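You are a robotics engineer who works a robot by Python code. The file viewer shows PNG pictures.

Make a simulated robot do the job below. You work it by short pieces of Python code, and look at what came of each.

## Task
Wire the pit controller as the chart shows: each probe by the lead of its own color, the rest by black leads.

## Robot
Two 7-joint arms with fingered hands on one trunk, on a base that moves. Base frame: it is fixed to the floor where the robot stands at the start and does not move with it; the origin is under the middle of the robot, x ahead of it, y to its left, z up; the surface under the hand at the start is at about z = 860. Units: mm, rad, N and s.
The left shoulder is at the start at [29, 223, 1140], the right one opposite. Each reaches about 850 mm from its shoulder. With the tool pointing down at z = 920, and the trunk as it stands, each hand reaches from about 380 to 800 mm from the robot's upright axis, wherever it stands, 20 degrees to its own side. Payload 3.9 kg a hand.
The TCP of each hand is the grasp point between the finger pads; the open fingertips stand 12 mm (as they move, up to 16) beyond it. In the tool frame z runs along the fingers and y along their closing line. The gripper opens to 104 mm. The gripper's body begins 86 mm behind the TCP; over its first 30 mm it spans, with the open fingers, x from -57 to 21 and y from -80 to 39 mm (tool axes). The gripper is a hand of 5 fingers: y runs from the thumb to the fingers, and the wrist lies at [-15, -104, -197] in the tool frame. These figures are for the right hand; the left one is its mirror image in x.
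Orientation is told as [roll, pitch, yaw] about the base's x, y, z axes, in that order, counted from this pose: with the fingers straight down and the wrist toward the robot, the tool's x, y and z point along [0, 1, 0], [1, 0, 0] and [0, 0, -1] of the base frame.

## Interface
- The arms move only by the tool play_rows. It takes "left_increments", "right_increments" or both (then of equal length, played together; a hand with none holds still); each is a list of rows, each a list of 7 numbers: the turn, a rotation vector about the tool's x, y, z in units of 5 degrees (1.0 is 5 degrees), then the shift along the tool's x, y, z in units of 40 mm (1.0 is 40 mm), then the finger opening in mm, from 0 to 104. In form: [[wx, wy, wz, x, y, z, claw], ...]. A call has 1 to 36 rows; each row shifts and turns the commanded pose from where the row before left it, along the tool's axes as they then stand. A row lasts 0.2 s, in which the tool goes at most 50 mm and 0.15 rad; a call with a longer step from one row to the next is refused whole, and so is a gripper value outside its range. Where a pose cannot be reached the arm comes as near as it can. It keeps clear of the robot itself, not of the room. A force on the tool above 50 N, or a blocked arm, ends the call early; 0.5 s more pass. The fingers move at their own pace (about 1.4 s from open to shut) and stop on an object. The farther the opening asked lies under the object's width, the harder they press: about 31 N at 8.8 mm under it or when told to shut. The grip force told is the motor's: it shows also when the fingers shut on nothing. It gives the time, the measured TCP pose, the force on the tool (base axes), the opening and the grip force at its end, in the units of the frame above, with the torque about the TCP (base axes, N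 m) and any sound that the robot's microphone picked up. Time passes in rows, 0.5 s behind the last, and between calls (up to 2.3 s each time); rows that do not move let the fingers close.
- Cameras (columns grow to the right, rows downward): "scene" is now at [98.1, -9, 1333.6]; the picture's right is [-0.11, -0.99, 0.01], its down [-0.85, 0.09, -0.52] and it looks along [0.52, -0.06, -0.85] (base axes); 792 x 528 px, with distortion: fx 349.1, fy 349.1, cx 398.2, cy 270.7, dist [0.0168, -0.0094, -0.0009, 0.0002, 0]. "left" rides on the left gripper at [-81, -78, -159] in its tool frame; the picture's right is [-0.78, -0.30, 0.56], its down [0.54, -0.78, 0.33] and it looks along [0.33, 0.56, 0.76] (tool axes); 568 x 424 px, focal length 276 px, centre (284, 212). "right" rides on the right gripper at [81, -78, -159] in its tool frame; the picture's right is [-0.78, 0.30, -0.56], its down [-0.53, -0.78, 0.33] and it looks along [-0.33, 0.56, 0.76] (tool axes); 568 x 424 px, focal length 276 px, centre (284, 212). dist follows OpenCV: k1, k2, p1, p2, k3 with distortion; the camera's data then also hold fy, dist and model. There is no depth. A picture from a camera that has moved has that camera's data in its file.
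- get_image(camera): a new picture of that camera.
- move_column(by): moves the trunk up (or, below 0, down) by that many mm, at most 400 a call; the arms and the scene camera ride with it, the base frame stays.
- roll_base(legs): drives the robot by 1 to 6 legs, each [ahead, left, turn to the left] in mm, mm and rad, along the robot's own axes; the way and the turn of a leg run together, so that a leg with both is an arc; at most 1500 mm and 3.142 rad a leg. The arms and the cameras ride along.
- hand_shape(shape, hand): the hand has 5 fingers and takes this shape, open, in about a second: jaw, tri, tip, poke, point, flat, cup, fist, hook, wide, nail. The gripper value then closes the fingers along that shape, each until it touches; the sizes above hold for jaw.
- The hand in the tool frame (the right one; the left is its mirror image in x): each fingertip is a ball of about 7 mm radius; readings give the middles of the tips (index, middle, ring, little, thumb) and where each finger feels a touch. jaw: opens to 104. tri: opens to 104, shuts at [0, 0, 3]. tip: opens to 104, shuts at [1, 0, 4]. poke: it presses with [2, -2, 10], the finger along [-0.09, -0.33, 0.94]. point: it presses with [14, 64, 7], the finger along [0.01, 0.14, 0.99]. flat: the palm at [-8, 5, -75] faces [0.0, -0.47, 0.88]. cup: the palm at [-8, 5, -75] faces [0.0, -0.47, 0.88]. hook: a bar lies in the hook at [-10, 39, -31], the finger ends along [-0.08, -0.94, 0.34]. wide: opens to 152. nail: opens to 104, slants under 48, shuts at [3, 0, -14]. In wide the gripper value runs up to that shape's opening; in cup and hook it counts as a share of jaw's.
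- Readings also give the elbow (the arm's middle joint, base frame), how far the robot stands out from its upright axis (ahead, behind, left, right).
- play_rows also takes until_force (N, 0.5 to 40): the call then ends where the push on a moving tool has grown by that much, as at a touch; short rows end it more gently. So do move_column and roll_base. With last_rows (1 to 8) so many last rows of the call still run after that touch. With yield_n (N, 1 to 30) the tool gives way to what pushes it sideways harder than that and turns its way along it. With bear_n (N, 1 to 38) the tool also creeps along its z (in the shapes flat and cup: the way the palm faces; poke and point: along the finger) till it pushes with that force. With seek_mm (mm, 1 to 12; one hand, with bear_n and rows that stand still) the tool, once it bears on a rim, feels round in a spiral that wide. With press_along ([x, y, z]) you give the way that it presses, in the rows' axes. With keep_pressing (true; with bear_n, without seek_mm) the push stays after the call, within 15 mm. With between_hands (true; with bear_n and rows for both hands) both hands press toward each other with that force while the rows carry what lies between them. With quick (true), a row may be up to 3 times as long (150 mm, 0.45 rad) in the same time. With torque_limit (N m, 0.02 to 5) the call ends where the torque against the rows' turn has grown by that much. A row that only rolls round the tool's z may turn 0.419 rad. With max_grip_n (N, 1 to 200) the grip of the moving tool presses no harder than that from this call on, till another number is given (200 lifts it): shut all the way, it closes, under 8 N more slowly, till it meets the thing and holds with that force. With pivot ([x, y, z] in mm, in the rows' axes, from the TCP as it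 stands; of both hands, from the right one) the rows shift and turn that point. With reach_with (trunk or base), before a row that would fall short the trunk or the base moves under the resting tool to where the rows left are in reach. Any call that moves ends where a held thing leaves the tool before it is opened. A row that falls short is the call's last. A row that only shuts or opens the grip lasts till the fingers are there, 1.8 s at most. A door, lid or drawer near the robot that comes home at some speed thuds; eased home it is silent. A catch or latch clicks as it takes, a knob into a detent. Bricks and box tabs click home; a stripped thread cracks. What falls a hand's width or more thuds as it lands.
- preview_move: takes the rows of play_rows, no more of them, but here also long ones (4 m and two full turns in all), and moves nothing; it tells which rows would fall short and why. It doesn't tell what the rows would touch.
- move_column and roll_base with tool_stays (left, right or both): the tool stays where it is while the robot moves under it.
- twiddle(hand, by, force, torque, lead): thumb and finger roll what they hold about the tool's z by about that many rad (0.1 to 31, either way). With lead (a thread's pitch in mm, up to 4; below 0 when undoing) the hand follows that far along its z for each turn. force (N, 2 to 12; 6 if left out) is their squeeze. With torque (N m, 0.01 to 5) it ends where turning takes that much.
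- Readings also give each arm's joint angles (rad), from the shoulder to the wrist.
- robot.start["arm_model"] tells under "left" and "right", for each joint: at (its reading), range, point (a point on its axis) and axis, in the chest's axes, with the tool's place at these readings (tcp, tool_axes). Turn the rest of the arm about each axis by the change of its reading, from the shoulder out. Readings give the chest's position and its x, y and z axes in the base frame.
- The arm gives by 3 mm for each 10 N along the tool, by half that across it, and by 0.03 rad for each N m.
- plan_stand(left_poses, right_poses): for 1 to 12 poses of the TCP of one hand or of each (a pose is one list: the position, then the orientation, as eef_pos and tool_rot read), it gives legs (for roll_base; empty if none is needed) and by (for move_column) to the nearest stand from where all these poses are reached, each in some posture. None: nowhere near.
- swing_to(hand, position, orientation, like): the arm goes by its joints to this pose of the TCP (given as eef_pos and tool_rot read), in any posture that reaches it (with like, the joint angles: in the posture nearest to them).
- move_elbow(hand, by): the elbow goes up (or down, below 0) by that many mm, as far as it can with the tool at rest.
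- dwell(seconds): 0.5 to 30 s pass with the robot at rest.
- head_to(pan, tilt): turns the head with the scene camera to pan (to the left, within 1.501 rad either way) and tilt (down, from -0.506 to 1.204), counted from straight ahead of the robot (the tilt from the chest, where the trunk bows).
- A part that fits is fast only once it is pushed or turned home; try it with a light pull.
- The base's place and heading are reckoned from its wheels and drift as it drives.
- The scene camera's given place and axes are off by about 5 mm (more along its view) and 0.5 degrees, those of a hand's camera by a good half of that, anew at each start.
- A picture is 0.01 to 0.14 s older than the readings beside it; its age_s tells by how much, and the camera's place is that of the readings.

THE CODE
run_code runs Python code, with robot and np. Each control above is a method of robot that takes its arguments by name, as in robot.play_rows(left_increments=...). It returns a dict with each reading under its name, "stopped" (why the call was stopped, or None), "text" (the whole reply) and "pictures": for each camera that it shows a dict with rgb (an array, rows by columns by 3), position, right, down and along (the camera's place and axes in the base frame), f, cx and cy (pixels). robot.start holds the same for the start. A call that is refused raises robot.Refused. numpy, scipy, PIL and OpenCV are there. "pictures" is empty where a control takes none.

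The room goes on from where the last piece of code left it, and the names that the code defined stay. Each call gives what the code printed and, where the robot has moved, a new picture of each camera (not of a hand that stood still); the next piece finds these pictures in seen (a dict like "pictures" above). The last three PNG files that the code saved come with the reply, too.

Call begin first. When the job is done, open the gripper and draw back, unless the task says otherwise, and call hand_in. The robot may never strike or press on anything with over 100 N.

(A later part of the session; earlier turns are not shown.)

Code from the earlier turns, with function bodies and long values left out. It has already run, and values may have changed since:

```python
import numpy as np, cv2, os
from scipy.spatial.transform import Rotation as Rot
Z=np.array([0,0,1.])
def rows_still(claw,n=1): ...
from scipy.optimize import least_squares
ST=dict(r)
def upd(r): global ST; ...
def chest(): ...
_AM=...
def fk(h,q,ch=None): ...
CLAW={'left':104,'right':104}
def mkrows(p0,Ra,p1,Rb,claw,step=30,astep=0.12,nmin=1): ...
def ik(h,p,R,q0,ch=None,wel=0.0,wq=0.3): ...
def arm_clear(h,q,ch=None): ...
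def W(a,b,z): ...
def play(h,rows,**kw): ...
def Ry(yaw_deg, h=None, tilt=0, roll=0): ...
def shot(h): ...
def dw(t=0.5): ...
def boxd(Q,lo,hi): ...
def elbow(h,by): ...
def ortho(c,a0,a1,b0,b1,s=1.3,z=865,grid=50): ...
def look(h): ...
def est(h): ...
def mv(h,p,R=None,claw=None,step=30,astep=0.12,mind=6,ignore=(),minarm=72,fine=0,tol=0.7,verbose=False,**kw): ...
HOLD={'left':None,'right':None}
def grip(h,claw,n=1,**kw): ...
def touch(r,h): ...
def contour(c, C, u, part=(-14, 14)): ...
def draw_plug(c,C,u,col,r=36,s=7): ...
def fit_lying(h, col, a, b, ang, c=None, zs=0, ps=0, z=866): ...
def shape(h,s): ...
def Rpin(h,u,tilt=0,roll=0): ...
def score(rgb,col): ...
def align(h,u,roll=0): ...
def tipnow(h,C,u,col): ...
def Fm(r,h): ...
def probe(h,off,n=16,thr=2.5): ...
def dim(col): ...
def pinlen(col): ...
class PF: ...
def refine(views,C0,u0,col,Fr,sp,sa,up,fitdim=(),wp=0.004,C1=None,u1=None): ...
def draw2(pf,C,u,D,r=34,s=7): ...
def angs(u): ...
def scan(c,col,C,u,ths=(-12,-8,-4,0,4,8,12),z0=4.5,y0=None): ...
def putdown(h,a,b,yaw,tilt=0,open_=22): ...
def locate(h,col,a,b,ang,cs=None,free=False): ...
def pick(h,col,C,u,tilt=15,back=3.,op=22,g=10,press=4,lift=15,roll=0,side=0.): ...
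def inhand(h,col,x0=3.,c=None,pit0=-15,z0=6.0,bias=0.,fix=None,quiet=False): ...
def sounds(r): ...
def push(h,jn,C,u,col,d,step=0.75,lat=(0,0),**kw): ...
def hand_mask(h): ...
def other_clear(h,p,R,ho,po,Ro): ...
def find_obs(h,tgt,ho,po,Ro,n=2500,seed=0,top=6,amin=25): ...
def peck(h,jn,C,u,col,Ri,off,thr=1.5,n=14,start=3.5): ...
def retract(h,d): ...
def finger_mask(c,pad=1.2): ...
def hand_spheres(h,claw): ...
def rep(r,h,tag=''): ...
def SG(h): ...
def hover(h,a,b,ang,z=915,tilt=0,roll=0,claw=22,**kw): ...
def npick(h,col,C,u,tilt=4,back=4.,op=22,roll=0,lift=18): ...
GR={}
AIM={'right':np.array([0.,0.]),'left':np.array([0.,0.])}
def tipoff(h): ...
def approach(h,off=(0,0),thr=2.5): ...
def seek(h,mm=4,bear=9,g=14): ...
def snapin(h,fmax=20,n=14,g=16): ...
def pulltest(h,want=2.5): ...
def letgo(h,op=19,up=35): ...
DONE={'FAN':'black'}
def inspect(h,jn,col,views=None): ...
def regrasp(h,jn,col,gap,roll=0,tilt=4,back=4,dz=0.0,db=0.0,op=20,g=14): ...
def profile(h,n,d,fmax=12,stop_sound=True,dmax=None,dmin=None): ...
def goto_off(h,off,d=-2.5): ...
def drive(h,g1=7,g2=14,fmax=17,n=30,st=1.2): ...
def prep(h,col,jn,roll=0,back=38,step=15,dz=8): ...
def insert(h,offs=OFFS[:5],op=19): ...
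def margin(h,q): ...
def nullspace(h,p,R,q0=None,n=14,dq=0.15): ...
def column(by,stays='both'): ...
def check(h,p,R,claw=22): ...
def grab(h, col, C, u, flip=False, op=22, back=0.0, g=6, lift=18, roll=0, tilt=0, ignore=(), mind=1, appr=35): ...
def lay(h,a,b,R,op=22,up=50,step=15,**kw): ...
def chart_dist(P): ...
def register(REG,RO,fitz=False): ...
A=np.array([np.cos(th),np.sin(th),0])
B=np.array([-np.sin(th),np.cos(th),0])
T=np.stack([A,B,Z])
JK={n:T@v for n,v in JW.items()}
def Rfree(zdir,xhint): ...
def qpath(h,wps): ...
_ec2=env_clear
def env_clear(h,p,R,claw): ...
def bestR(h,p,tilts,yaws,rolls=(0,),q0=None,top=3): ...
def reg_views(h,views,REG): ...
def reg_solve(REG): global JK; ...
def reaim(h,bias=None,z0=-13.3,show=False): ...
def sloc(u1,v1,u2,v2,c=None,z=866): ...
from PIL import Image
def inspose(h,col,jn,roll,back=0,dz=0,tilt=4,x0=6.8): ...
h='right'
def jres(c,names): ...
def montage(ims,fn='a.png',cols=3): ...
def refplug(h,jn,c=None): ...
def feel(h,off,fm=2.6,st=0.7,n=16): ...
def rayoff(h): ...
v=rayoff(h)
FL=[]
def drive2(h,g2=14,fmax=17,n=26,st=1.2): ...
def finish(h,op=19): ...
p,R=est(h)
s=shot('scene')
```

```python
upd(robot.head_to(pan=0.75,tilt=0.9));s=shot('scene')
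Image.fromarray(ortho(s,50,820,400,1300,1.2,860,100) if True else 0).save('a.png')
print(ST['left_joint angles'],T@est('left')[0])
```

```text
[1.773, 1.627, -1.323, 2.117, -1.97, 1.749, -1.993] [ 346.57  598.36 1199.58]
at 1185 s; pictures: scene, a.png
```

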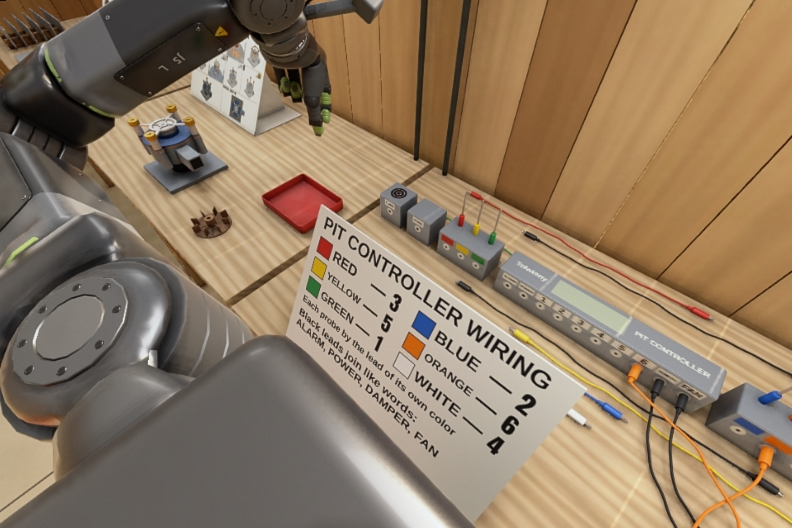

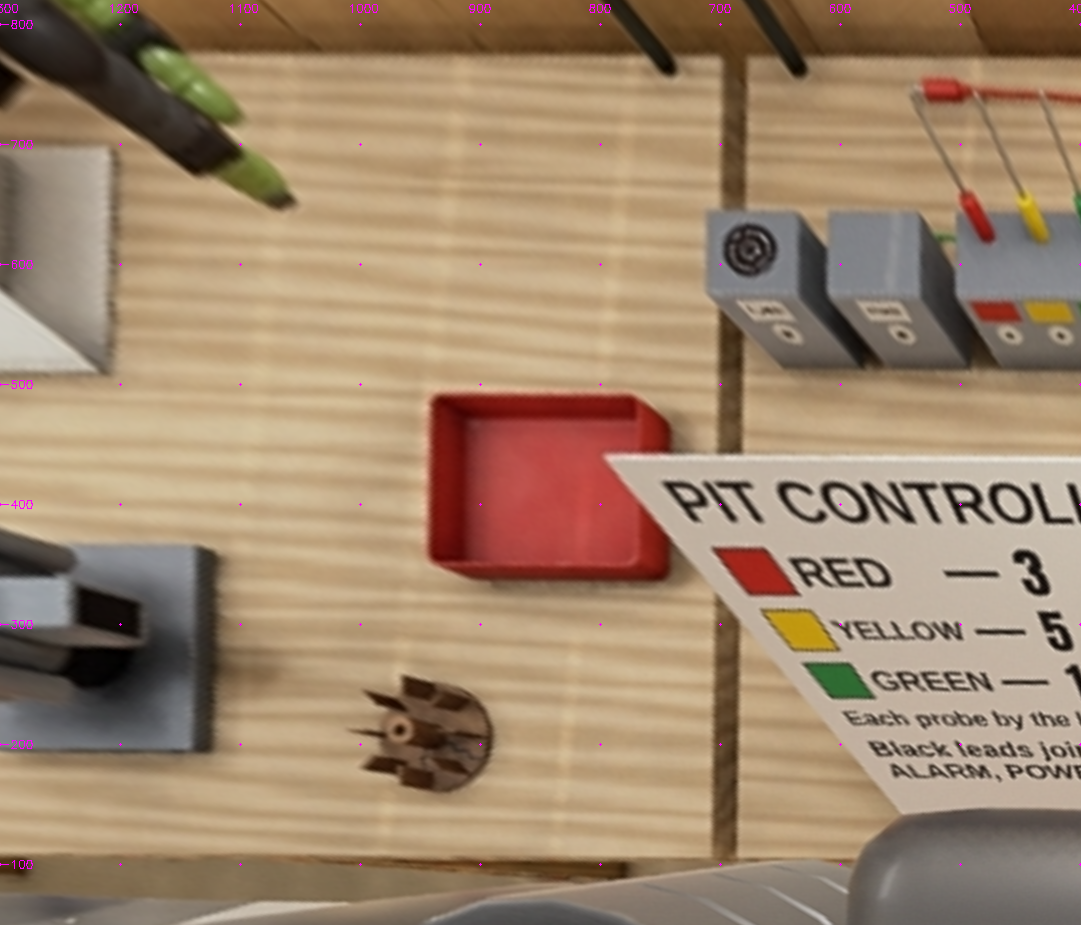

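```python
upd(robot.head_to(pan=0.0,tilt=0.85))
def env_clear(h,p,R,claw):
    d=_ec2(h,p,R,claw);S=hand_spheres(h,claw);Q=(p+S[:,:3]@R.T)@T.T;d['lamp']=(1770-Q[:,2]-S[:,3]).min()
    d['trayR']=(boxd(Q,[140,-800,850],[570,-550,885])-S[:,3]).min();d['trayL']=(boxd(Q,[335,735,850],[495,920,895])-S[:,3]).min()
    d['imp']=(np.minimum(boxd(Q,[150,880,850],[260,1000,910]),boxd(Q,[190,1080,850],[370,1350,1030]))-S[:,3]).min();return d
shape('left','nail');grip('left',22,2)
QL=np.array(ST['left_joint angles'])
def feas(h,p,R,fw=0,claw=22,q0=None,pr=True,tag=''):
    c0,ax=chest();ch=(c0+fw*A,ax);m=_AM[h];q0=np.array(ST[h+'_joint angles'] if q0 is None else q0);out=[]
    q,e=ik(h,p,R,q0,ch=ch,wq=0.5)
    for j3 in np.arange(-2.5,-0.9,0.2):
        def f(x):
            pp,RR,pts=fk(h,x,ch);return np.r_[pp-p,300*Rot.from_matrix(RR.T@R).as_rotvec(),100*(x[2]-j3)]
        s=least_squares(f,q,max_nfev=25)
        if np.linalg.norm(s.fun)<1 and s.x[5]>0: out.append((margin(h,s.x),arm_clear(h,s.x,ch),s.x))
    ec={k:round(v) for k,v in env_clear(h,p,R,claw).items() if v<15 and k!='table'}
    if not out:
        if pr: print(tag,'none',ec)
        return None
    o=max(out,key=lambda o:min(o[0]*300,o[1]-60))
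    if pr: print(tag,'margin %.2f arm %.0f'%o[:2],o[2].round(2),ec)
    return o
for fw in (0,85):
    print('fw',fw)
    for a_,b_,yw in [(455,205,180),(385,290,180),(430,400,180),(410,600,180),(455,640,180),(410,50,180),(310,20,180),(400,300,90),(400,600,90),(400,600,0),(400,400,45)]:
        feas('left',W(a_,b_,853),Ry(yw,'left',4),fw,tag=str((a_,b_,yw)))
    for jn,rl in [('c5',23),('c2',23),('cALARM',23),('yellow',23),('ALARM',0)]:
        feas('left',*inspose('left','orange',jn,rl,30),fw,12,tag=jn)
```

```text
fw 0
(455, 205, 180) margin 0.27 arm 82 [ 1.37 -0.04 -2.3   0.59 -0.76  1.62  0.52] {'ctrl': 3}
(385, 290, 180) margin 0.27 arm 113 [ 1.52  0.33 -2.3   1.25 -0.9   1.37  0.68] {}
(430, 400, 180) margin 0.27 arm 104 [ 1.48  0.45 -2.3   1.   -0.95  1.51  0.4 ] {'prL': -32}
(410, 600, 180) margin 0.07 arm 82 [ 1.46  0.66 -2.5   0.75 -0.92  1.52 -0.07] {}
(455, 640, 180) none {'boxL': 2}
(410, 50, 180) none {}
(310, 20, 180) margin 0.10 arm 79 [ 1.44 -0.31 -2.3   0.97 -0.64  1.31  0.98] {}
(400, 300, 90) margin 0.07 arm 71 [ 1.66  0.18 -2.5   1.69 -1.69  1.3   0.  ] {}
(400, 600, 90) margin 0.07 arm 32 [ 1.67  1.   -2.5   1.66 -2.18  1.18 -0.53] {}
(400, 600, 0) margin 0.30 arm 99 [ 0.83  1.45 -1.5   1.6  -1.94  0.28 -2.7 ] {}
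(400, 400, 45) margin 0.07 arm 4 [ 1.63  0.75 -2.5   2.01 -2.58  1.21 -0.56] {'chart': -46}
c5 margin 0.23 arm 120 [ 1.65 -0.17 -2.3   1.24 -1.34  1.13 -0.22] {}
c2 margin 0.27 arm 124 [ 1.69  0.15 -2.3   1.53 -1.53  1.09 -0.2 ] {}
cALARM margin 0.27 arm 115 [ 1.69  0.47 -2.3   1.68 -1.7   1.1  -0.3 ] {}
yellow margin 0.27 arm 95 [ 1.69  0.78 -2.3   1.7  -1.79  1.08 -0.54] {}
ALARM margin 0.07 arm 75 [ 1.73  0.93 -2.5   1.5  -2.03  1.15 -0.71] {}
fw 85
(455, 205, 180) margin 0.27 arm 130 [ 1.51  0.15 -2.3   1.22 -0.81  1.33  0.79] {'ctrl': 3}
(385, 290, 180) margin 0.27 arm 136 [ 1.55  0.46 -2.3   1.64 -1.04  1.22  0.91] {}
(430, 400, 180) margin 0.27 arm 134 [ 1.54  0.65 -2.3   1.47 -1.09  1.37  0.63] {'prL': -32}
(410, 600, 180) margin 0.27 arm 115 [ 1.52  0.99 -2.3   1.27 -1.26  1.47  0.2 ] {}
(455, 640, 180) margin 0.27 arm 112 [ 1.44  0.85 -2.3   0.89 -1.16  1.53 -0.04] {'boxL': 2}
(410, 50, 180) margin 0.17 arm 119 [ 1.46 -0.23 -2.3   1.02 -0.66  1.31  0.94] {}
(310, 20, 180) margin 0.22 arm 103 [ 1.37 -0.19 -2.1   1.33 -0.96  1.2   1.32] {}
(400, 300, 90) margin 0.26 arm 81 [ 1.34  0.46 -2.1   1.97 -2.03  1.75  0.15] {}
(400, 600, 90) margin 0.07 arm 40 [ 1.66  1.24 -2.5   1.94 -2.4   1.29 -0.45] {}
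(400, 600, 0) margin 0.31 arm 100 [ 0.86  1.64 -1.7   1.81 -2.55  0.15 -2.11] {}
(400, 400, 45) margin 0.07 arm 16 [ 1.52  0.87 -2.5   2.25 -2.77  1.42 -0.47] {'chart': -46}
c5 margin 0.35 arm 141 [ 1.56 -0.05 -2.1   1.57 -1.64  1.29  0.1 ] {}
c2 margin 0.27 arm 135 [ 1.71  0.18 -2.3   1.85 -1.68  1.11  0.11] {}
cALARM margin 0.27 arm 128 [ 1.68  0.57 -2.3   2.   -1.88  1.17 -0.03] {}
yellow margin 0.27 arm 108 [ 1.68  0.96 -2.3   2.02 -2.    1.17 -0.35] {}
ALARM margin 0.07 arm 84 [ 1.78  1.18 -2.5   1.82 -2.25  1.28 -0.6 ] {}
at 1190 s; pictures: scene
```

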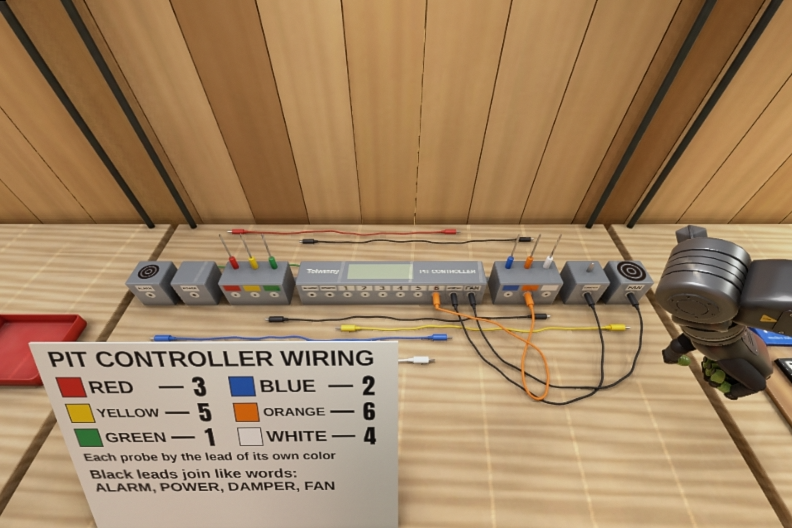

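```python
for fw in (0,85):
    print('fw',fw)
    for a_,b_,z_,yw in [(383,60,853,-180),(433,17,853,-180),(380,-470,880,-180),(250,-470,880,-180),(250,-470,880,-140),(552,20,928,-90),(300,-50,853,-90),(750,-35,853,-180),(714,-215,853,-180),(714,-215,853,0)]:
        feas('right',W(a_,b_,z_),Ry(yw,'right',4),fw,tag=str((a_,b_,yw)))
    for jn,rl in [('white',23),('blue',-19),('c5',-19),('c4',-19)]:
        feas('right',*inspose('right','orange',jn,rl,30),fw,12,tag=jn)
    for a_,b_,z_,yw,rl in [(552,150,928,90,0),(552,150,928,90,15),(552,250,928,90,0),(747,520,853,0,0),(630,600,853,0,0),(714,330,853,0,0),(714,330,853,0,15),(747,-35,853,0,0)]:
        feas('left',W(a_,b_,z_),Ry(yw,'left',4,rl),fw,tag='L'+str((a_,b_,yw,rl)))
```

```text
fw 0
(383, 60, -180) margin 0.43 arm 176 [ 1.3   0.09 -1.9   1.02 -1.14  1.58  0.89] {}
(433, 17, -180) margin 0.40 arm 202 [ 1.36  0.04 -2.1   0.76 -0.96  1.6   0.64] {'plugs': -11}
(380, -470, -180) margin 0.33 arm 373 [ 1.34  0.8  -2.1   0.58 -1.29  1.68 -0.25] {}
(250, -470, -180) margin 0.42 arm 379 [ 1.45  1.28 -2.1   1.33 -1.49  1.59  0.04] {}
(250, -470, -140) margin 0.47 arm 379 [ 1.46  1.4  -2.1   1.66 -1.96  1.53 -0.28] {}
(552, 20, -90) margin 0.33 arm 178 [ 1.51 -0.07 -2.1   0.86 -1.7   1.62 -0.59] {'ctrl': 1}
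(300, -50, -90) margin 0.07 arm 60 [ 1.65  0.06 -2.5   1.95 -1.71  1.32  0.34] {'chart': -1}
(750, -35, -180) none {'wall': -119}
(714, -215, -180) none {'wall': -83}
(714, -215, 0) none {'prR': -6}
white margin 0.67 arm 328 [ 1.42  0.93 -1.9   1.66 -1.94  1.27 -0.71] {}
blue margin 0.26 arm 181 [ 1.51  0.23 -2.3   1.43 -1.87  1.75 -0.23] {}
c5 margin 0.10 arm 82 [ 1.41 -0.3  -2.3   0.91 -1.64  1.85 -0.3 ] {}
c4 margin -0.02 arm 57 [ 1.34 -0.42 -2.3   0.71 -1.66  1.88 -0.38] {}
L(552, 150, 90, 0) margin 0.19 arm 112 [ 1.47 -0.21 -2.1   0.67 -1.68  1.66 -0.62] {'ctrl': 1}
L(552, 150, 90, 15) margin 0.39 arm 140 [ 1.57 -0.02 -2.1   0.96 -1.53  1.42 -0.56] {'ctrl': -7}
L(552, 250, 90, 0) margin 0.27 arm 153 [ 1.63  0.04 -2.3   1.04 -1.55  1.49 -0.55] {'ctrl': 1}
L(747, 520, 0, 0) none {'wall': -6}
L(630, 600, 0, 0) none {'boxL': -12}
L(714, 330, 0, 0) none {'prL': -13}
L(714, 330, 0, 15) none {}
L(747, -35, 0, 0) none {'wall': -5}
fw 85
(383, 60, -180) margin 0.56 arm 187 [ 1.28  0.23 -1.9   1.45 -1.22  1.44  1.16] {}
(433, 17, -180) margin 0.49 arm 252 [ 1.3   0.28 -1.9   1.3  -1.2   1.52  0.98] {'plugs': -11}
(380, -470, -180) margin 0.40 arm 323 [ 1.44  1.14 -2.1   1.14 -1.42  1.61 -0.02] {}
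(250, -470, -180) margin 0.44 arm 323 [ 1.44  1.53 -2.1   1.6  -1.61  1.56  0.1 ] {}
(250, -470, -140) margin 0.55 arm 323 [ 0.35  1.63 -1.1   1.89 -2.05  1.46 -0.21] {}
(552, 20, -90) margin 0.35 arm 224 [ 1.59  0.07 -2.1   1.36 -1.68  1.66 -0.25] {'ctrl': 1}
(300, -50, -90) margin 0.07 arm 60 [ 1.58  0.01 -2.5   2.16 -1.78  1.37  0.64] {'chart': -1}
(750, -35, -180) none {'wall': -119}
(714, -215, -180) none {'wall': -83}
(714, -215, 0) margin 0.37 arm 317 [ 1.38  0.61 -2.1   0.92 -1.57  0.35 -2.63] {'prR': -6}
white margin 0.53 arm 323 [ 1.05  1.13 -1.5   1.98 -2.15  1.44 -0.64] {}
blue margin 0.17 arm 189 [ 1.51  0.3  -2.3   1.76 -1.87  1.83  0.04] {}
c5 margin 0.14 arm 132 [ 1.48 -0.26 -2.3   1.3  -1.52  1.84  0.03] {}
c4 margin 0.04 arm 123 [ 1.45 -0.37 -2.3   1.16 -1.49  1.87 -0.02] {}
L(552, 150, 90, 0) margin 0.33 arm 143 [ 1.57 -0.06 -2.1   1.23 -1.62  1.68 -0.25] {'ctrl': 1}
L(552, 150, 90, 15) margin 0.47 arm 156 [ 1.64  0.11 -2.1   1.42 -1.58  1.42 -0.24] {'ctrl': -7}
L(552, 250, 90, 0) margin 0.35 arm 148 [ 1.6   0.23 -2.1   1.48 -1.74  1.66 -0.25] {'ctrl': 1}
L(747, 520, 0, 0) margin -0.53 arm 61 [ 1.11  0.48 -1.1   0.28 -1.61  0.65 -3.53] {'wall': -6}
L(630, 600, 0, 0) margin -0.22 arm 80 [ 0.94  1.04 -1.3   1.03 -1.57  0.53 -3.22] {'boxL': -12}
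L(714, 330, 0, 0) margin 0.27 arm 125 [ 1.49  0.45 -2.3   1.07 -1.99  0.37 -1.94] {'prL': -13}
L(714, 330, 0, 15) margin 0.21 arm 117 [ 1.45  0.31 -2.3   0.7  -1.08  0.62 -2.79] {}
L(747, -35, 0, 0) none {'wall': -5}
at 1190 s; pictures: none, as the robot has not moved
```

```python
h='right'
a_,b_,an=sloc(423,360,433,360)
wps=[(W(350,-150,980),Ry(-150,h,4)),(W(383,60,930),Ry(-180,h,0))]
qpath(h,wps)
mv(h,*wps[0],claw=22);hover(h,383,60,-90,z=925);dw(0.5)
C,u,ims=locate(h,'white',383,60,-90);montage(ims)
```

```text
[381.04  58.67 866.  ] -90.71216227724676
[ 350. -150.  980.] [ 1.67  0.67 -2.02  1.75 -1.3   1.77  0.52] e 0.0 margin 0.19 arm 231 wrist [ 426.  -73. 1176.] elbow [ 269. -305. 1292.] {}
[383.  60. 930.] [ 1.45  0.19 -1.88  1.23 -1.02  1.58  0.94] e 0.0 margin 0.27 arm 181 wrist [ 487.   75. 1127.] elbow [ 326. -160. 1231.] {}
plug [382.67  57.59 866.  ] ang -90.3 pitch 0.0 q 0.53
 refined [382.83  57.47 866.  ] ang -90.0 pitch 0.0 q 0.27
at 1196 s; pictures: scene, right, a.png
```

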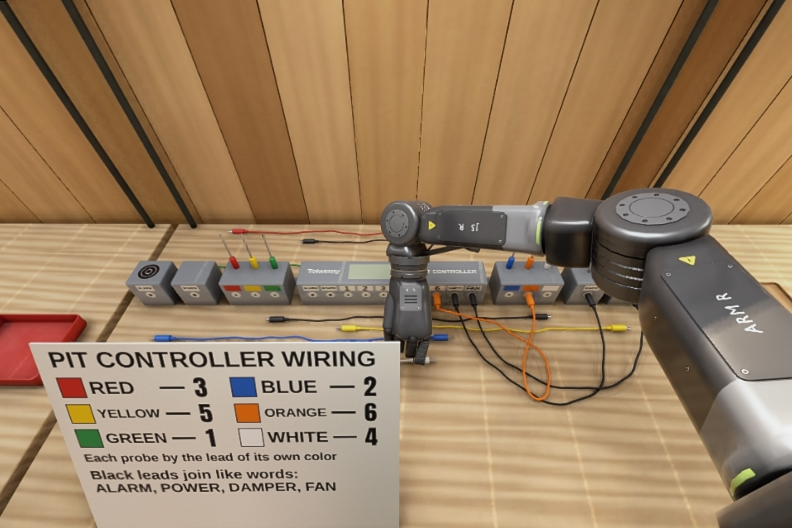

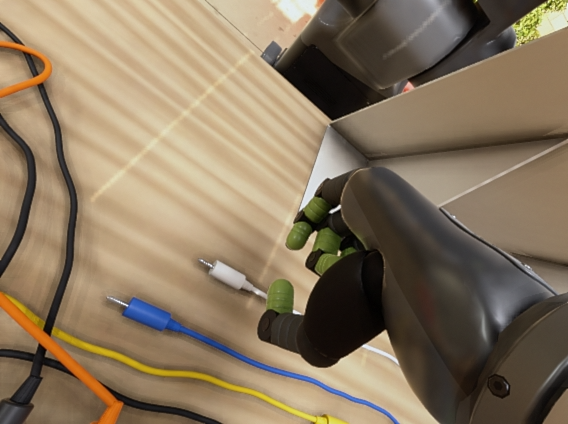

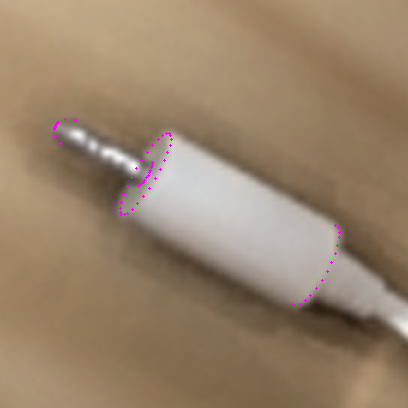

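```python
ims=npick(h,'white',C,u,tilt=4,op=20);montage(ims)
```

```text
touch z 852.5 w 20.9 g 0.1 F [-0.23  0.66  0.5 ] touch [] stopped in row 8 (right hand): the force on the tool changed 
shut z 853.1 w 10.6 g 5.7 F [-0.31  0.33  2.21] touch [[4.1, 6.4, -12.4], [3.0, -7.6, -16.3]]  
lift z 869.2 w 8.3 g 5.9 F [-0.27 -0.14  0.02] touch [[4.1, 5.2, -14.8], [3.4, -7.1, -14.0]]  
axis z in tool at pick -12.7
inhand C [  6.2   -0.36 -13.25] yaw -1.8 pitch -3.1 (raw -3.1) tip [ 33.65  -1.24 -11.77] scan [0.55 0.52 0.47 0.45 0.46 0.48 0.51]
flat raw pitch -6.0 (true -4.0)
at 1204 s; pictures: scene, right, a.png
```

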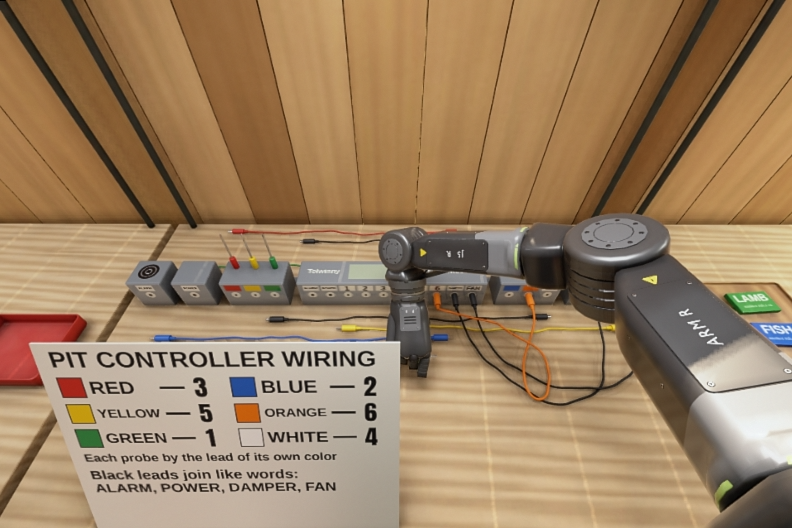

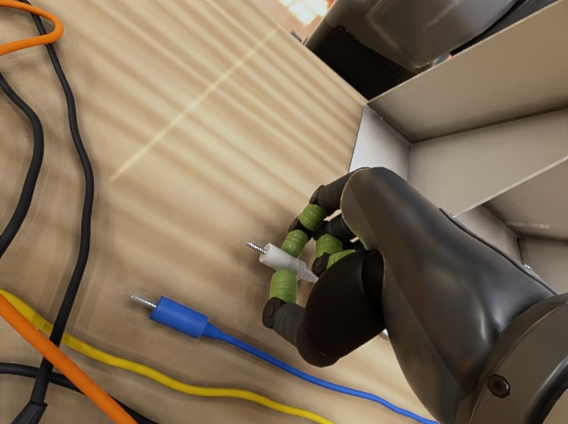

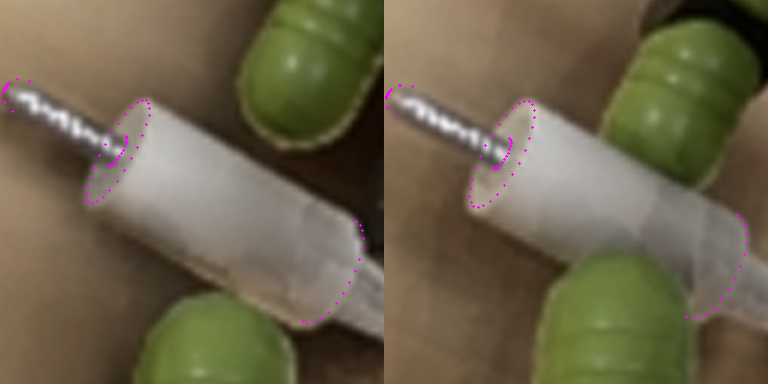

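```python
wps=[(W(378,10,910),Ry(-180,h,4)),(W(365,-300,915),Ry(-180,h,4)),(W(240,-430,915),Ry(-190,h,4)),(W(170,-490,915),Ry(-195,h,4))]
qpath(h,wps)
for P_,R_1 in wps: r=mv(h,P_,R_1,step=20);rep(r,h,'drag')
```

```text
[378.  10. 910.] [ 1.43  0.29 -1.91  1.3  -1.09  1.59  0.95] e 0.0 margin 0.42 arm 183 wrist [ 482.   39. 1106.] elbow [ 322. -189. 1225.] {'table': 17}
[ 365. -300.  915.] [ 1.52  0.91 -2.04  1.35 -1.29  1.69  0.4 ] e 0.0 margin 0.32 arm 223 wrist [ 469. -271. 1111.] elbow [ 218. -360. 1256.] {}
[ 240. -430.  915.] [ 1.56  1.37 -2.1   1.5  -1.41  1.67  0.28] e 0.0 margin 0.33 arm 376 wrist [ 348. -420. 1111.] elbow [  87. -427. 1265.] {}
[ 170. -490.  915.] [ 1.57  1.56 -2.11  1.47 -1.48  1.68  0.15] e 0.0 margin 0.33 arm 376 wrist [ 278. -489. 1111.] elbow [  23. -436. 1265.] {}
drag z 910.4 w 8.1 g 5.7 F [ 0.22  0.29 -0.5 ] touch [[4.5, 4.8, -13.8], [1.7, -7.4, -14.3]]  
drag z 914.1 w 8.3 g 5.8 F [ 0.4   0.36 -0.3 ] touch [[4.3, 4.5, -13.8], [3.0, -7.1, -14.5]]  
drag z 913.6 w 7.3 g 6.0 F [-0.21 -0.6  -0.8 ] touch [[4.5, 5.0, -13.6], [2.9, -7.1, -15.1]]  
drag z 915.2 w 7.3 g 5.5 F [ 0.   0.  -0.5] touch [[4.0, 4.8, -13.5], [2.9, -7.4, -14.8]]
at 1215 s; pictures: scene, right
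```

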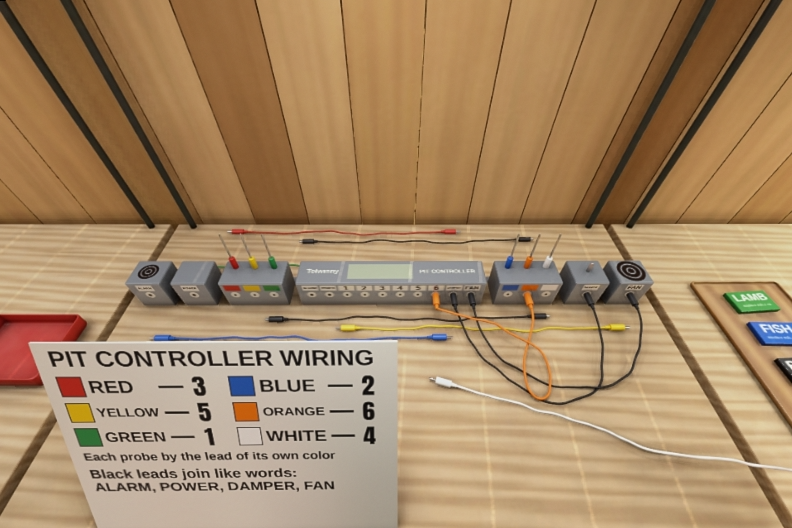

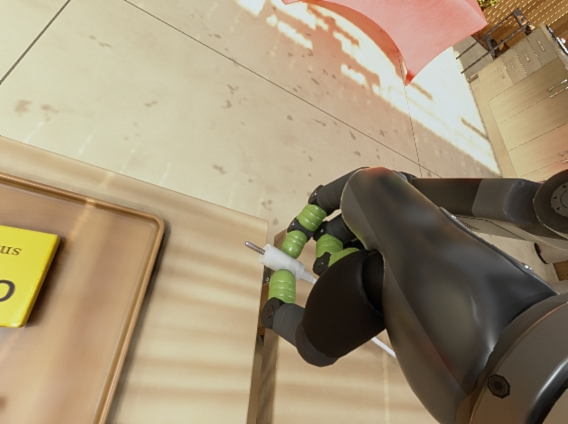

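```python
for P_,R_1 in [(W(270,-430,935),Ry(-140,h,4)),(W(400,-240,940),Ry(-90,h,4,12))]: mv(h,P_,R_1,step=22)
im=prep(h,'white','white',roll=23);print(ST['right_joint angles'],tipoff(h));montage([im])
g=GR[h];tip=g['C']+g['u']*(14+pinlen(g['col']))
for d in (-2.5,15): check(h,W(*JK['white'])+W(d,*AIM[h])-g['Ri']@tip,g['Ri'],12)
```

```text
inhand C [  6.62  -1.28 -13.05] yaw -0.8 pitch -2.1 tip [ 34.1   -1.68 -12.06] tries 2
[1.491, 0.946, -1.972, 1.719, -1.929, 1.255, -0.67] [-38.58   0.71  10.45]
{'table': 26, 'boxR': 16, 'prR': 23, 'plugs': 7} q [ 1.46  0.83 -1.94  1.51 -1.83  1.26 -0.78] err 0.0 margin 0.62 arm 345
{'table': 26, 'boxR': -1, 'prR': 25, 'damp': 32, 'plugs': 7} q [ 1.45  0.79 -1.93  1.42 -1.81  1.26 -0.82] err 0.0 margin 0.64 arm 354
at 1224 s; pictures: scene, right, a.png
```

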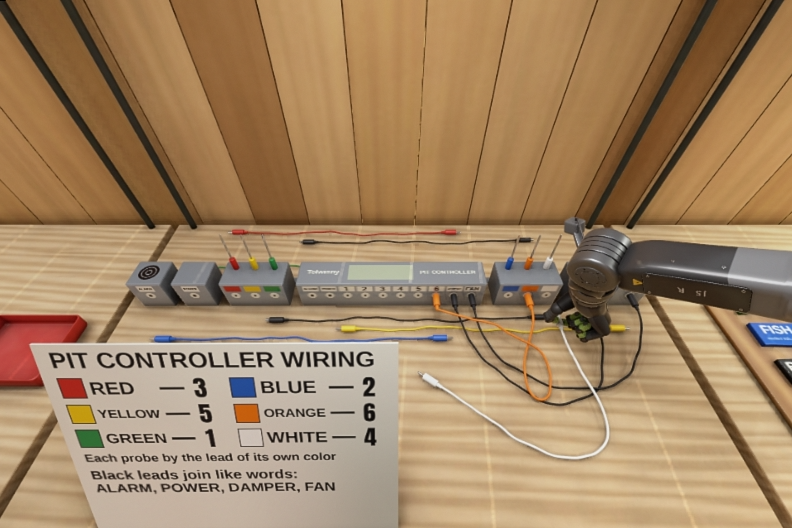

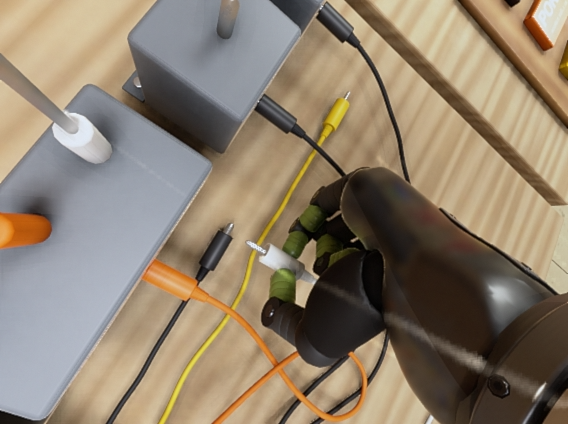

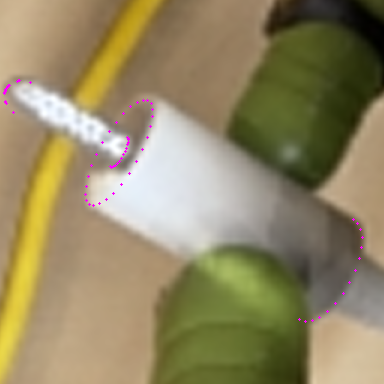

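```python
def lean(h,deg): GR[h]['Ri']=Rot.from_rotvec(B*np.radians(-deg)).as_matrix()@GR[h]['Ri']
def find(h,offs=None):
    v=rayoff(h);w=np.array([v[1],-v[0]]);first=None
    for s,t in offs or [(0,0),(1.8,0),(-1.8,0),(0.5,1.6),(0.5,-1.6),(3.4,0),(-3.4,0)]:
        L=feel(h,np.array(AIM[h])+s*v+t*w)
        d=L[-1,0];c=L[L[:,1]>0.6];soft=(d-c[0,0]) if len(c) else 9
        if d>2.6 and (soft>0.9 or d>3.4): return True
        retract(h,6)
    return False
def insert2(h,op=19,offs=None):
    if not find(h,offs): print('HOLE NOT FOUND');return False
    return finish(h,op)
lean(h,3)
for d in (-2.5,15): check(h,W(*JK['white'])+W(d,*AIM[h])-g['Ri']@tip,g['Ri'],12)
print(find(h))
```

```text
{'table': 24, 'boxR': 18, 'prR': 25, 'plugs': 6} q [ 1.46  0.86 -1.95  1.55 -1.89  1.22 -0.72] err 0.0 margin 0.61 arm 339
{'table': 24, 'boxR': 0, 'prR': 25, 'damp': 34, 'plugs': 6} q [ 1.45  0.82 -1.94  1.47 -1.86  1.22 -0.77] err 0.0 margin 0.63 arm 348
feel [0.  1.6] at [-0.3  1.4] -2.1:-0.2 -1.1:-0.2 -0.7:-0.2 0.4:-0.1 0.8:-0.0 1.5:0.1 2.0:0.3 2.0:0.7 3.0:1.7 3.5:2.5
True
at 1236 s; pictures: scene, right
```

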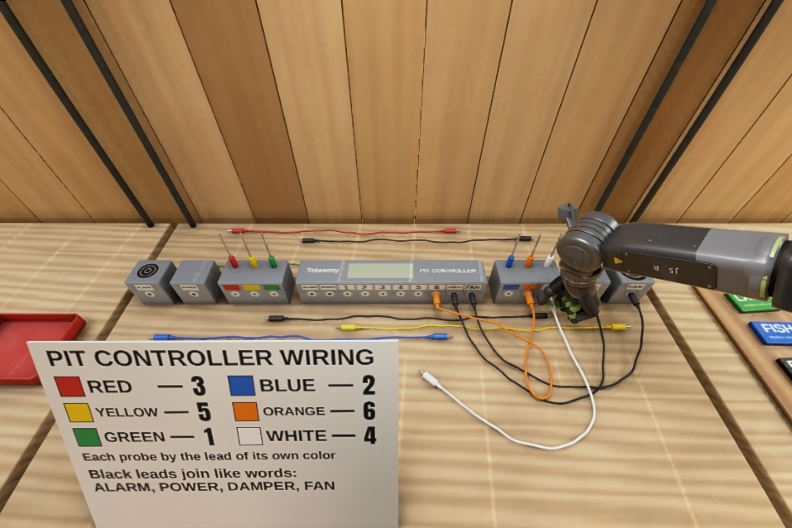

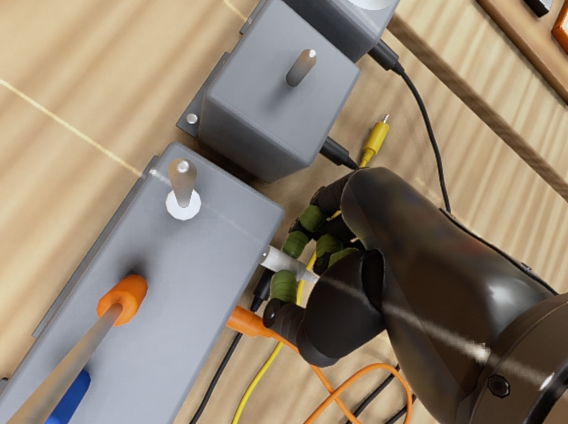

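```python
finish(h)
```

```text
snap 4.7:2.6(-0.8,-0.7) 5.4:4.4 6.6:2.8 8.0:4.7 8.0:4.6 8.8:6.7(0.5,1.1) 8.6:7.0 9.0:8.7 10.2:11.5(0.7,0.7) 10.3:12.2(1.4,0.6) 11.0:12.3 11.5:12.7(1.0,0.8) 15.4:9.6 | tip [15.38  0.71  1.66] F [-9.55 -0.14  0.3 ] w 7.2 7.4 ['heard: snap'] 
pull 14.3:-6.9 14.3:-6.4 13.6:-2.8 12.9:0.4 12.8:4.8 | tip [12.76  0.53  1.22] F [4.85 0.66 0.96] 
SEATED white (array([12.89,  1.21,  1.63]), array([0.36, 0.61, 0.67]))
at 1262 s; pictures: scene, right
```

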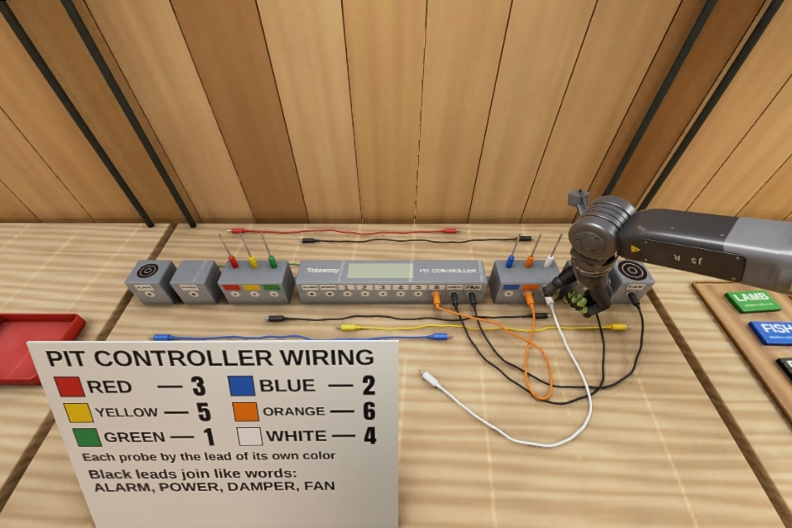

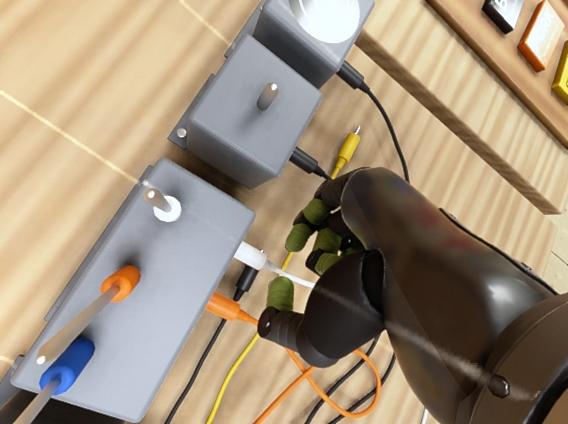

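```python
p,R=est(h);mv(h,p+45*Z-35*A,R)
mv(h,W(390,-100,980),Ry(-140,h,0))
shape(h,'tip');grip(h,18,2)
for yw in (-180,-165): check(h,W(433,17,863),Ry(yw,h,0),18)
hover(h,433,17,-90,z=935,claw=18);dw(0.5)
C,u,ims=locate(h,'blue',433,17,-90); montage(ims); print(ST['right_fingertips'])
```

```text
{'table': -8, 'ctrl': 28, 'prR': 36, 'plugs': 1} q [ 1.31  0.14 -1.88  0.86 -1.13  1.64  0.67] err 0.0 margin 0.37 arm 219
{'table': -8, 'ctrl': 32, 'plugs': 2} q [ 1.32  0.08 -1.92  0.85 -1.21  1.7   0.48] err 0.0 margin 0.31 arm 201
plug [433.16  17.37 866.  ] ang -90.1 pitch 0.0 q 0.65
 refined [433.16  16.96 866.  ] ang -90.5 pitch 0.0 q 0.30
[[1.4, 16.1, 4.0], [-9.4, -3.7, -48.0], [-25.3, -7.3, -55.9], [-36.4, -7.6, -62.0], [0.4, -17.2, 2.9]]
at 1271 s; pictures: scene, right, a.png
```

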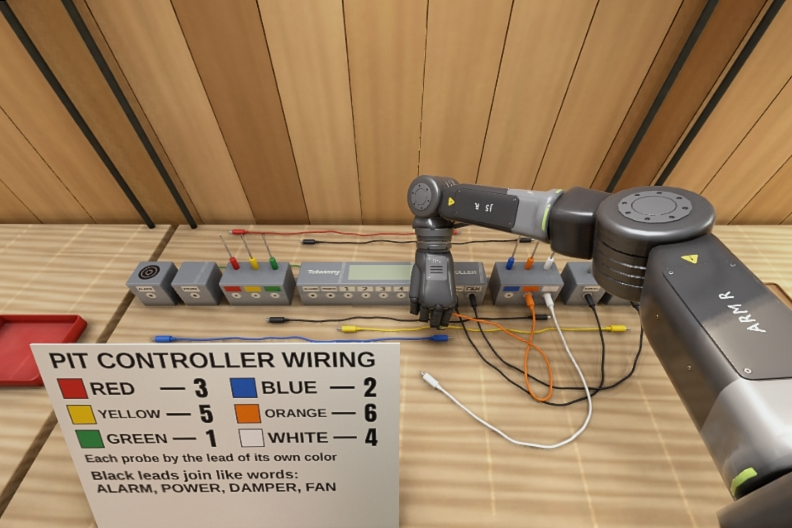

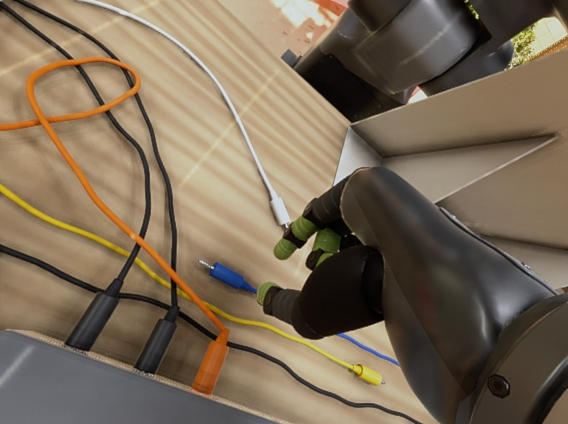

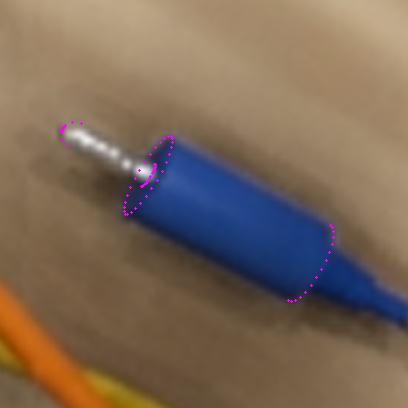

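```python
r=grab(h,'blue',C,u,op=18,roll=6,lift=8,back=2,mind=0)
print(r['right_gripper_width'])
if r['right_gripper_width']>6:
    R_=Ry(-175,h,0,3)
    mv(h,W(405,60,880),R_,step=10,ignore=('table',));rep(dw(0.5),h,'mid')
    lay(h,392,115,R_,op=20,up=55,step=10);dw(0.5)
    C,u,ims=locate(h,'blue',392,113,-85);montage(ims)
```

```text
touch z 873.5 w 17.6 g 0.0 F [-0.83  0.55  0.2 ] touch [[2.7, 17.5, 12.4]] stopped in row 7 (right hand): the force on the tool changed 
shut z 875.7 w 5.4 g 6.2 F [0.28 0.19 1.18] touch [[1.6, 5.4, 4.6], [-0.6, -6.8, 4.5]]  
lift z 881.9 w 3.2 g 6.1 F [-0.02  0.36  0.16] touch [[1.0, 5.0, 5.6], [0.2, -4.7, 6.0]]  
3.2
at 1278 s; pictures: scene, right
```

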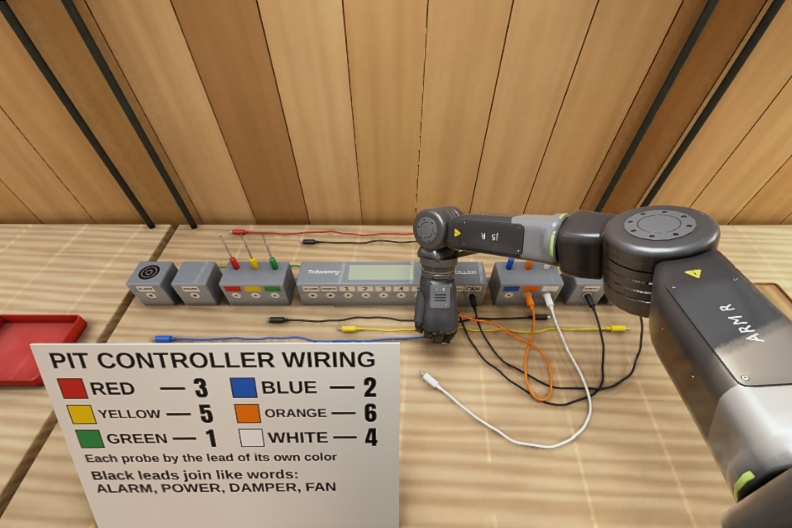

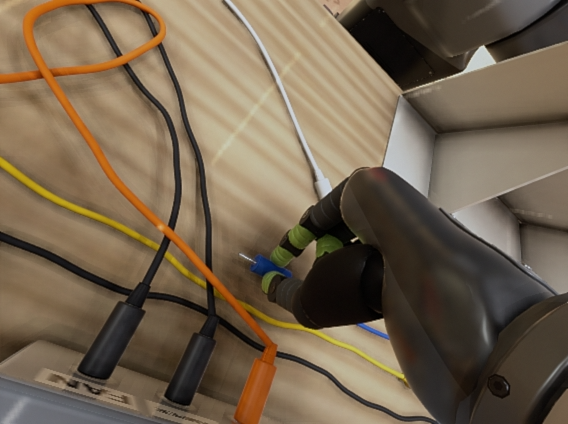

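```python
p,R=est(h);r=play(h,mkrows(p,R,p-6*Z,R,0,step=2),until_force=1.5);grip(h,18,2);HOLD[h]=None
def tgrab(h,col,C,u,flip=False,op=18,back=0.,g=4,lift=4,roll=0,tilt=0,ignore=(),mind=0,bear=3.5):
    pin=np.array([0.7*SG(h),-0.4,3.5]);Rg=Rpin(h,-u if flip else u,tilt,roll);pg=C-back*u-Rg@pin;pg[2]+=15
    p,R=est(h)
    if np.linalg.norm((p-pg)[:2])>8 or Rot.from_matrix(R.T@Rg).magnitude()>0.15: mv(h,np.r_[pg[:2],max(min(p[2],pg[2]+35),pg[2]+8)],Rg,claw=op,mind=mind,ignore=ignore)
    mv(h,pg,Rg,claw=op,fine=2,step=10,mind=mind,ignore=('table',)+tuple(ignore))
    p,R=est(h);r=play(h,mkrows(p,R,p-18*Z,R,op,step=2),until_force=2.0);rep(r,h,'touch')
    dn=[float(x) for x in Rg.T@(-Z)];r=play(h,rows_still(op,2),bear_n=bear,press_along=dn);CLAW[h]=0
    r=play(h,rows_still(0,3),bear_n=bear,press_along=dn,max_grip_n=g);rep(r,h,'shut');HOLD[h]=col
    p,R=est(h);r=play(h,mkrows(p,R,p+lift*Z,R,0,step=3)+rows_still(0,1));rep(r,h,'lift');return r
p,R=est(h);mv(h,p+35*Z,Ry(-180,h,0,2),mind=0);dw(0.5)
C,u,ims=locate(h,'blue',433,17,-90)
r=tgrab(h,'blue',C,u,roll=2,back=2,mind=-1)
```

```text
plug [432.81  17.07 866.  ] ang -89.1 pitch 0.0 q 0.65
 refined [432.8   16.25 866.  ] ang -89.1 pitch 0.0 q 0.29
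touch z 873.8 w 17.3 g 0.0 F [-0.01  0.32 -0.2 ] touch [[2.3, 18.6, 13.3]] stopped in row 8 (right hand): the force on the tool changed 
shut z 874.2 w 2.4 g 4.3 F [-0.64 -0.16  3.75] touch [[1.2, 7.1, 6.2], [0.3, -6.5, 5.4]]  
lift z 876.3 w 2.4 g 3.7 F [ 0.48 -0.15 -0.5 ] touch [[0.4, 4.7, 5.1], [0.0, -6.9, 6.2]]
at 1289 s; pictures: scene, right
```

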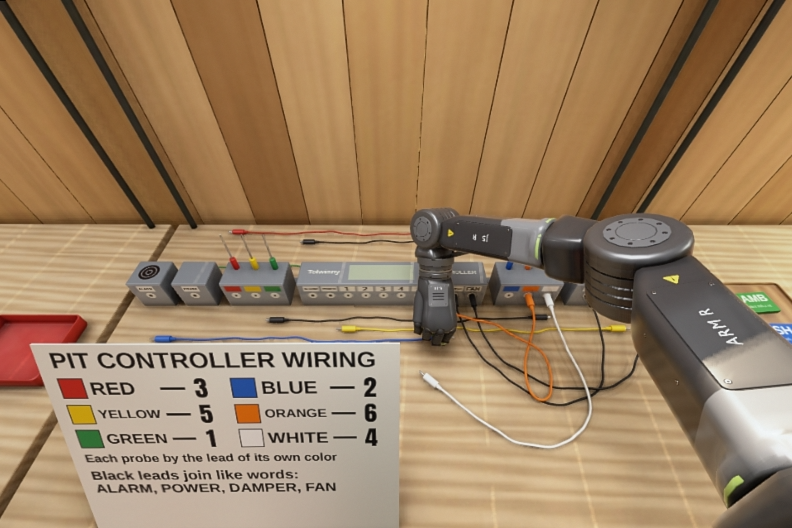

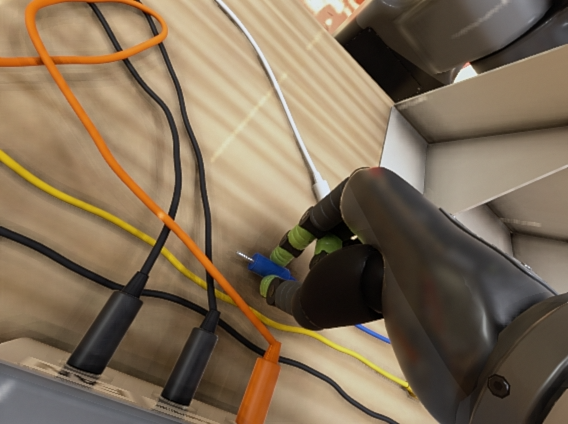

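```python
R_=Ry(-178,h,0,1)
mv(h,W(408,55,879),R_,step=8,ignore=('table',),mind=-1);r=dw(0.5);rep(r,h,'mid')
mv(h,W(392,112,878),R_,step=8,ignore=('table',));rep(dw(0.5),h,'end')
p,R=est(h);r=play(h,mkrows(p,R,p-6*Z,R,0,step=2),until_force=1.5);grip(h,20,2);HOLD[h]=None
p,R=est(h);mv(h,p+60*Z+8*B,R);shape(h,'nail');grip(h,22,2)
hover(h,392,110,-88,z=925);dw(0.5)
C,u,ims=locate(h,'blue',392,110,-88);montage(ims)
```

```text
mid z 878.7 w 0.9 g 4.4 F [ 0.21 -0.18 -0.05] touch [[1.1, 4.5, 5.9], [0.9, -6.3, 6.8]]  
end z 878.1 w 0.9 g 4.0 F [-0.3  0.2  0.1] touch [[0.5, 5.1, 5.8], [0.9, -6.3, 7.5]]  
plug [390.9  108.46 866.  ] ang -89.2 pitch 0.0 q 0.64
 refined [390.93 107.87 866.  ] ang -89.4 pitch 0.0 q 0.36
at 1302 s; pictures: scene, right, a.png
```

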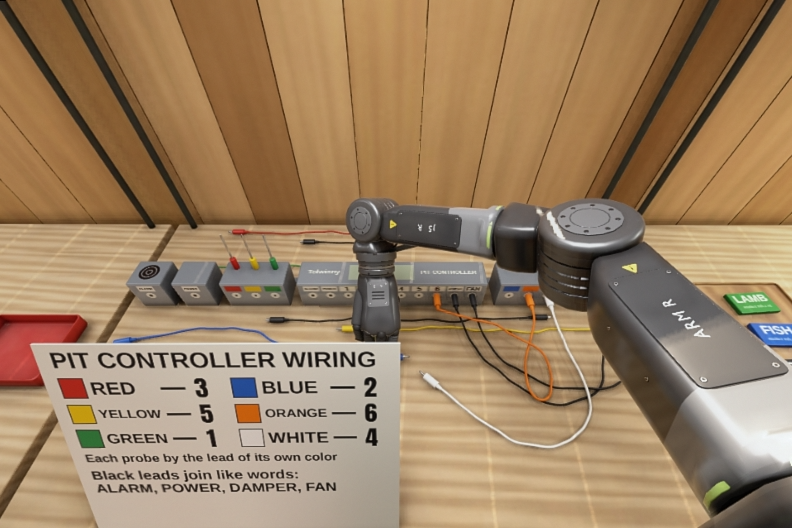

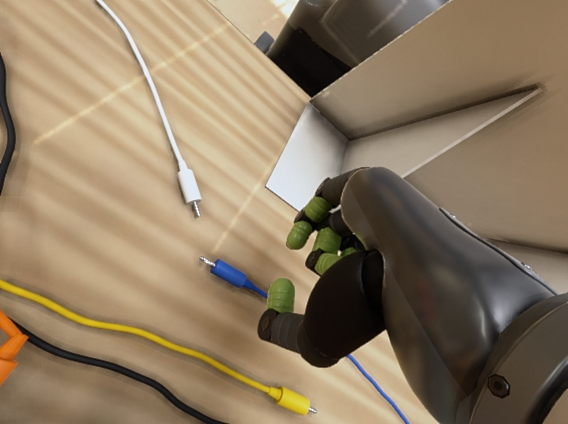

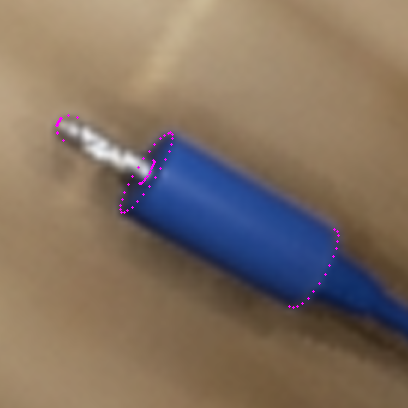

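```python
ims=npick(h,'blue',C,u,tilt=6,op=22)
for P_,R_1 in [(W(395,60,910),Ry(-180,h,6)),(W(392,-310,925),Ry(-180,h,6))]: r=mv(h,P_,R_1,step=20);rep(r,h,'drag')
montage(ims)
```

```text
touch z 851.5 w 22.7 g 0.0 F [-0.01  0.63 -0.5 ] touch [[1.7, 18.5, -6.8]] stopped in row 9 (right hand): the force on the tool changed 
shut z 851.1 w 8.7 g 6.0 F [-0.99  0.09  2.45] touch [[3.8, 7.3, -12.2], [2.6, -7.3, -15.0]]  
lift z 869.8 w 7.3 g 6.0 F [-0.08  0.06 -0.18] touch [[3.7, 5.1, -14.2], [3.2, -6.8, -14.9]]  
axis z in tool at pick -13.2
inhand C [  6.6   -1.12 -12.72] yaw -2.0 pitch -5.4 (raw -5.4) tip [ 33.96  -2.1  -10.14] scan [0.54 0.5  0.45 0.44 0.46 0.51 0.58]
flat raw pitch -6.7 (true -6.0)
drag z 909.0 w 7.2 g 5.9 F [-0.1   0.28 -0.8 ] touch [[4.1, 5.3, -14.1], [2.9, -6.7, -14.7]]  
drag z 926.0 w 7.4 g 5.5 F [-0.56 -0.52  0.4 ] touch [[4.1, 5.6, -14.2], [3.0, -7.4, -15.2]]
at 1316 s; pictures: scene, right, a.png
```

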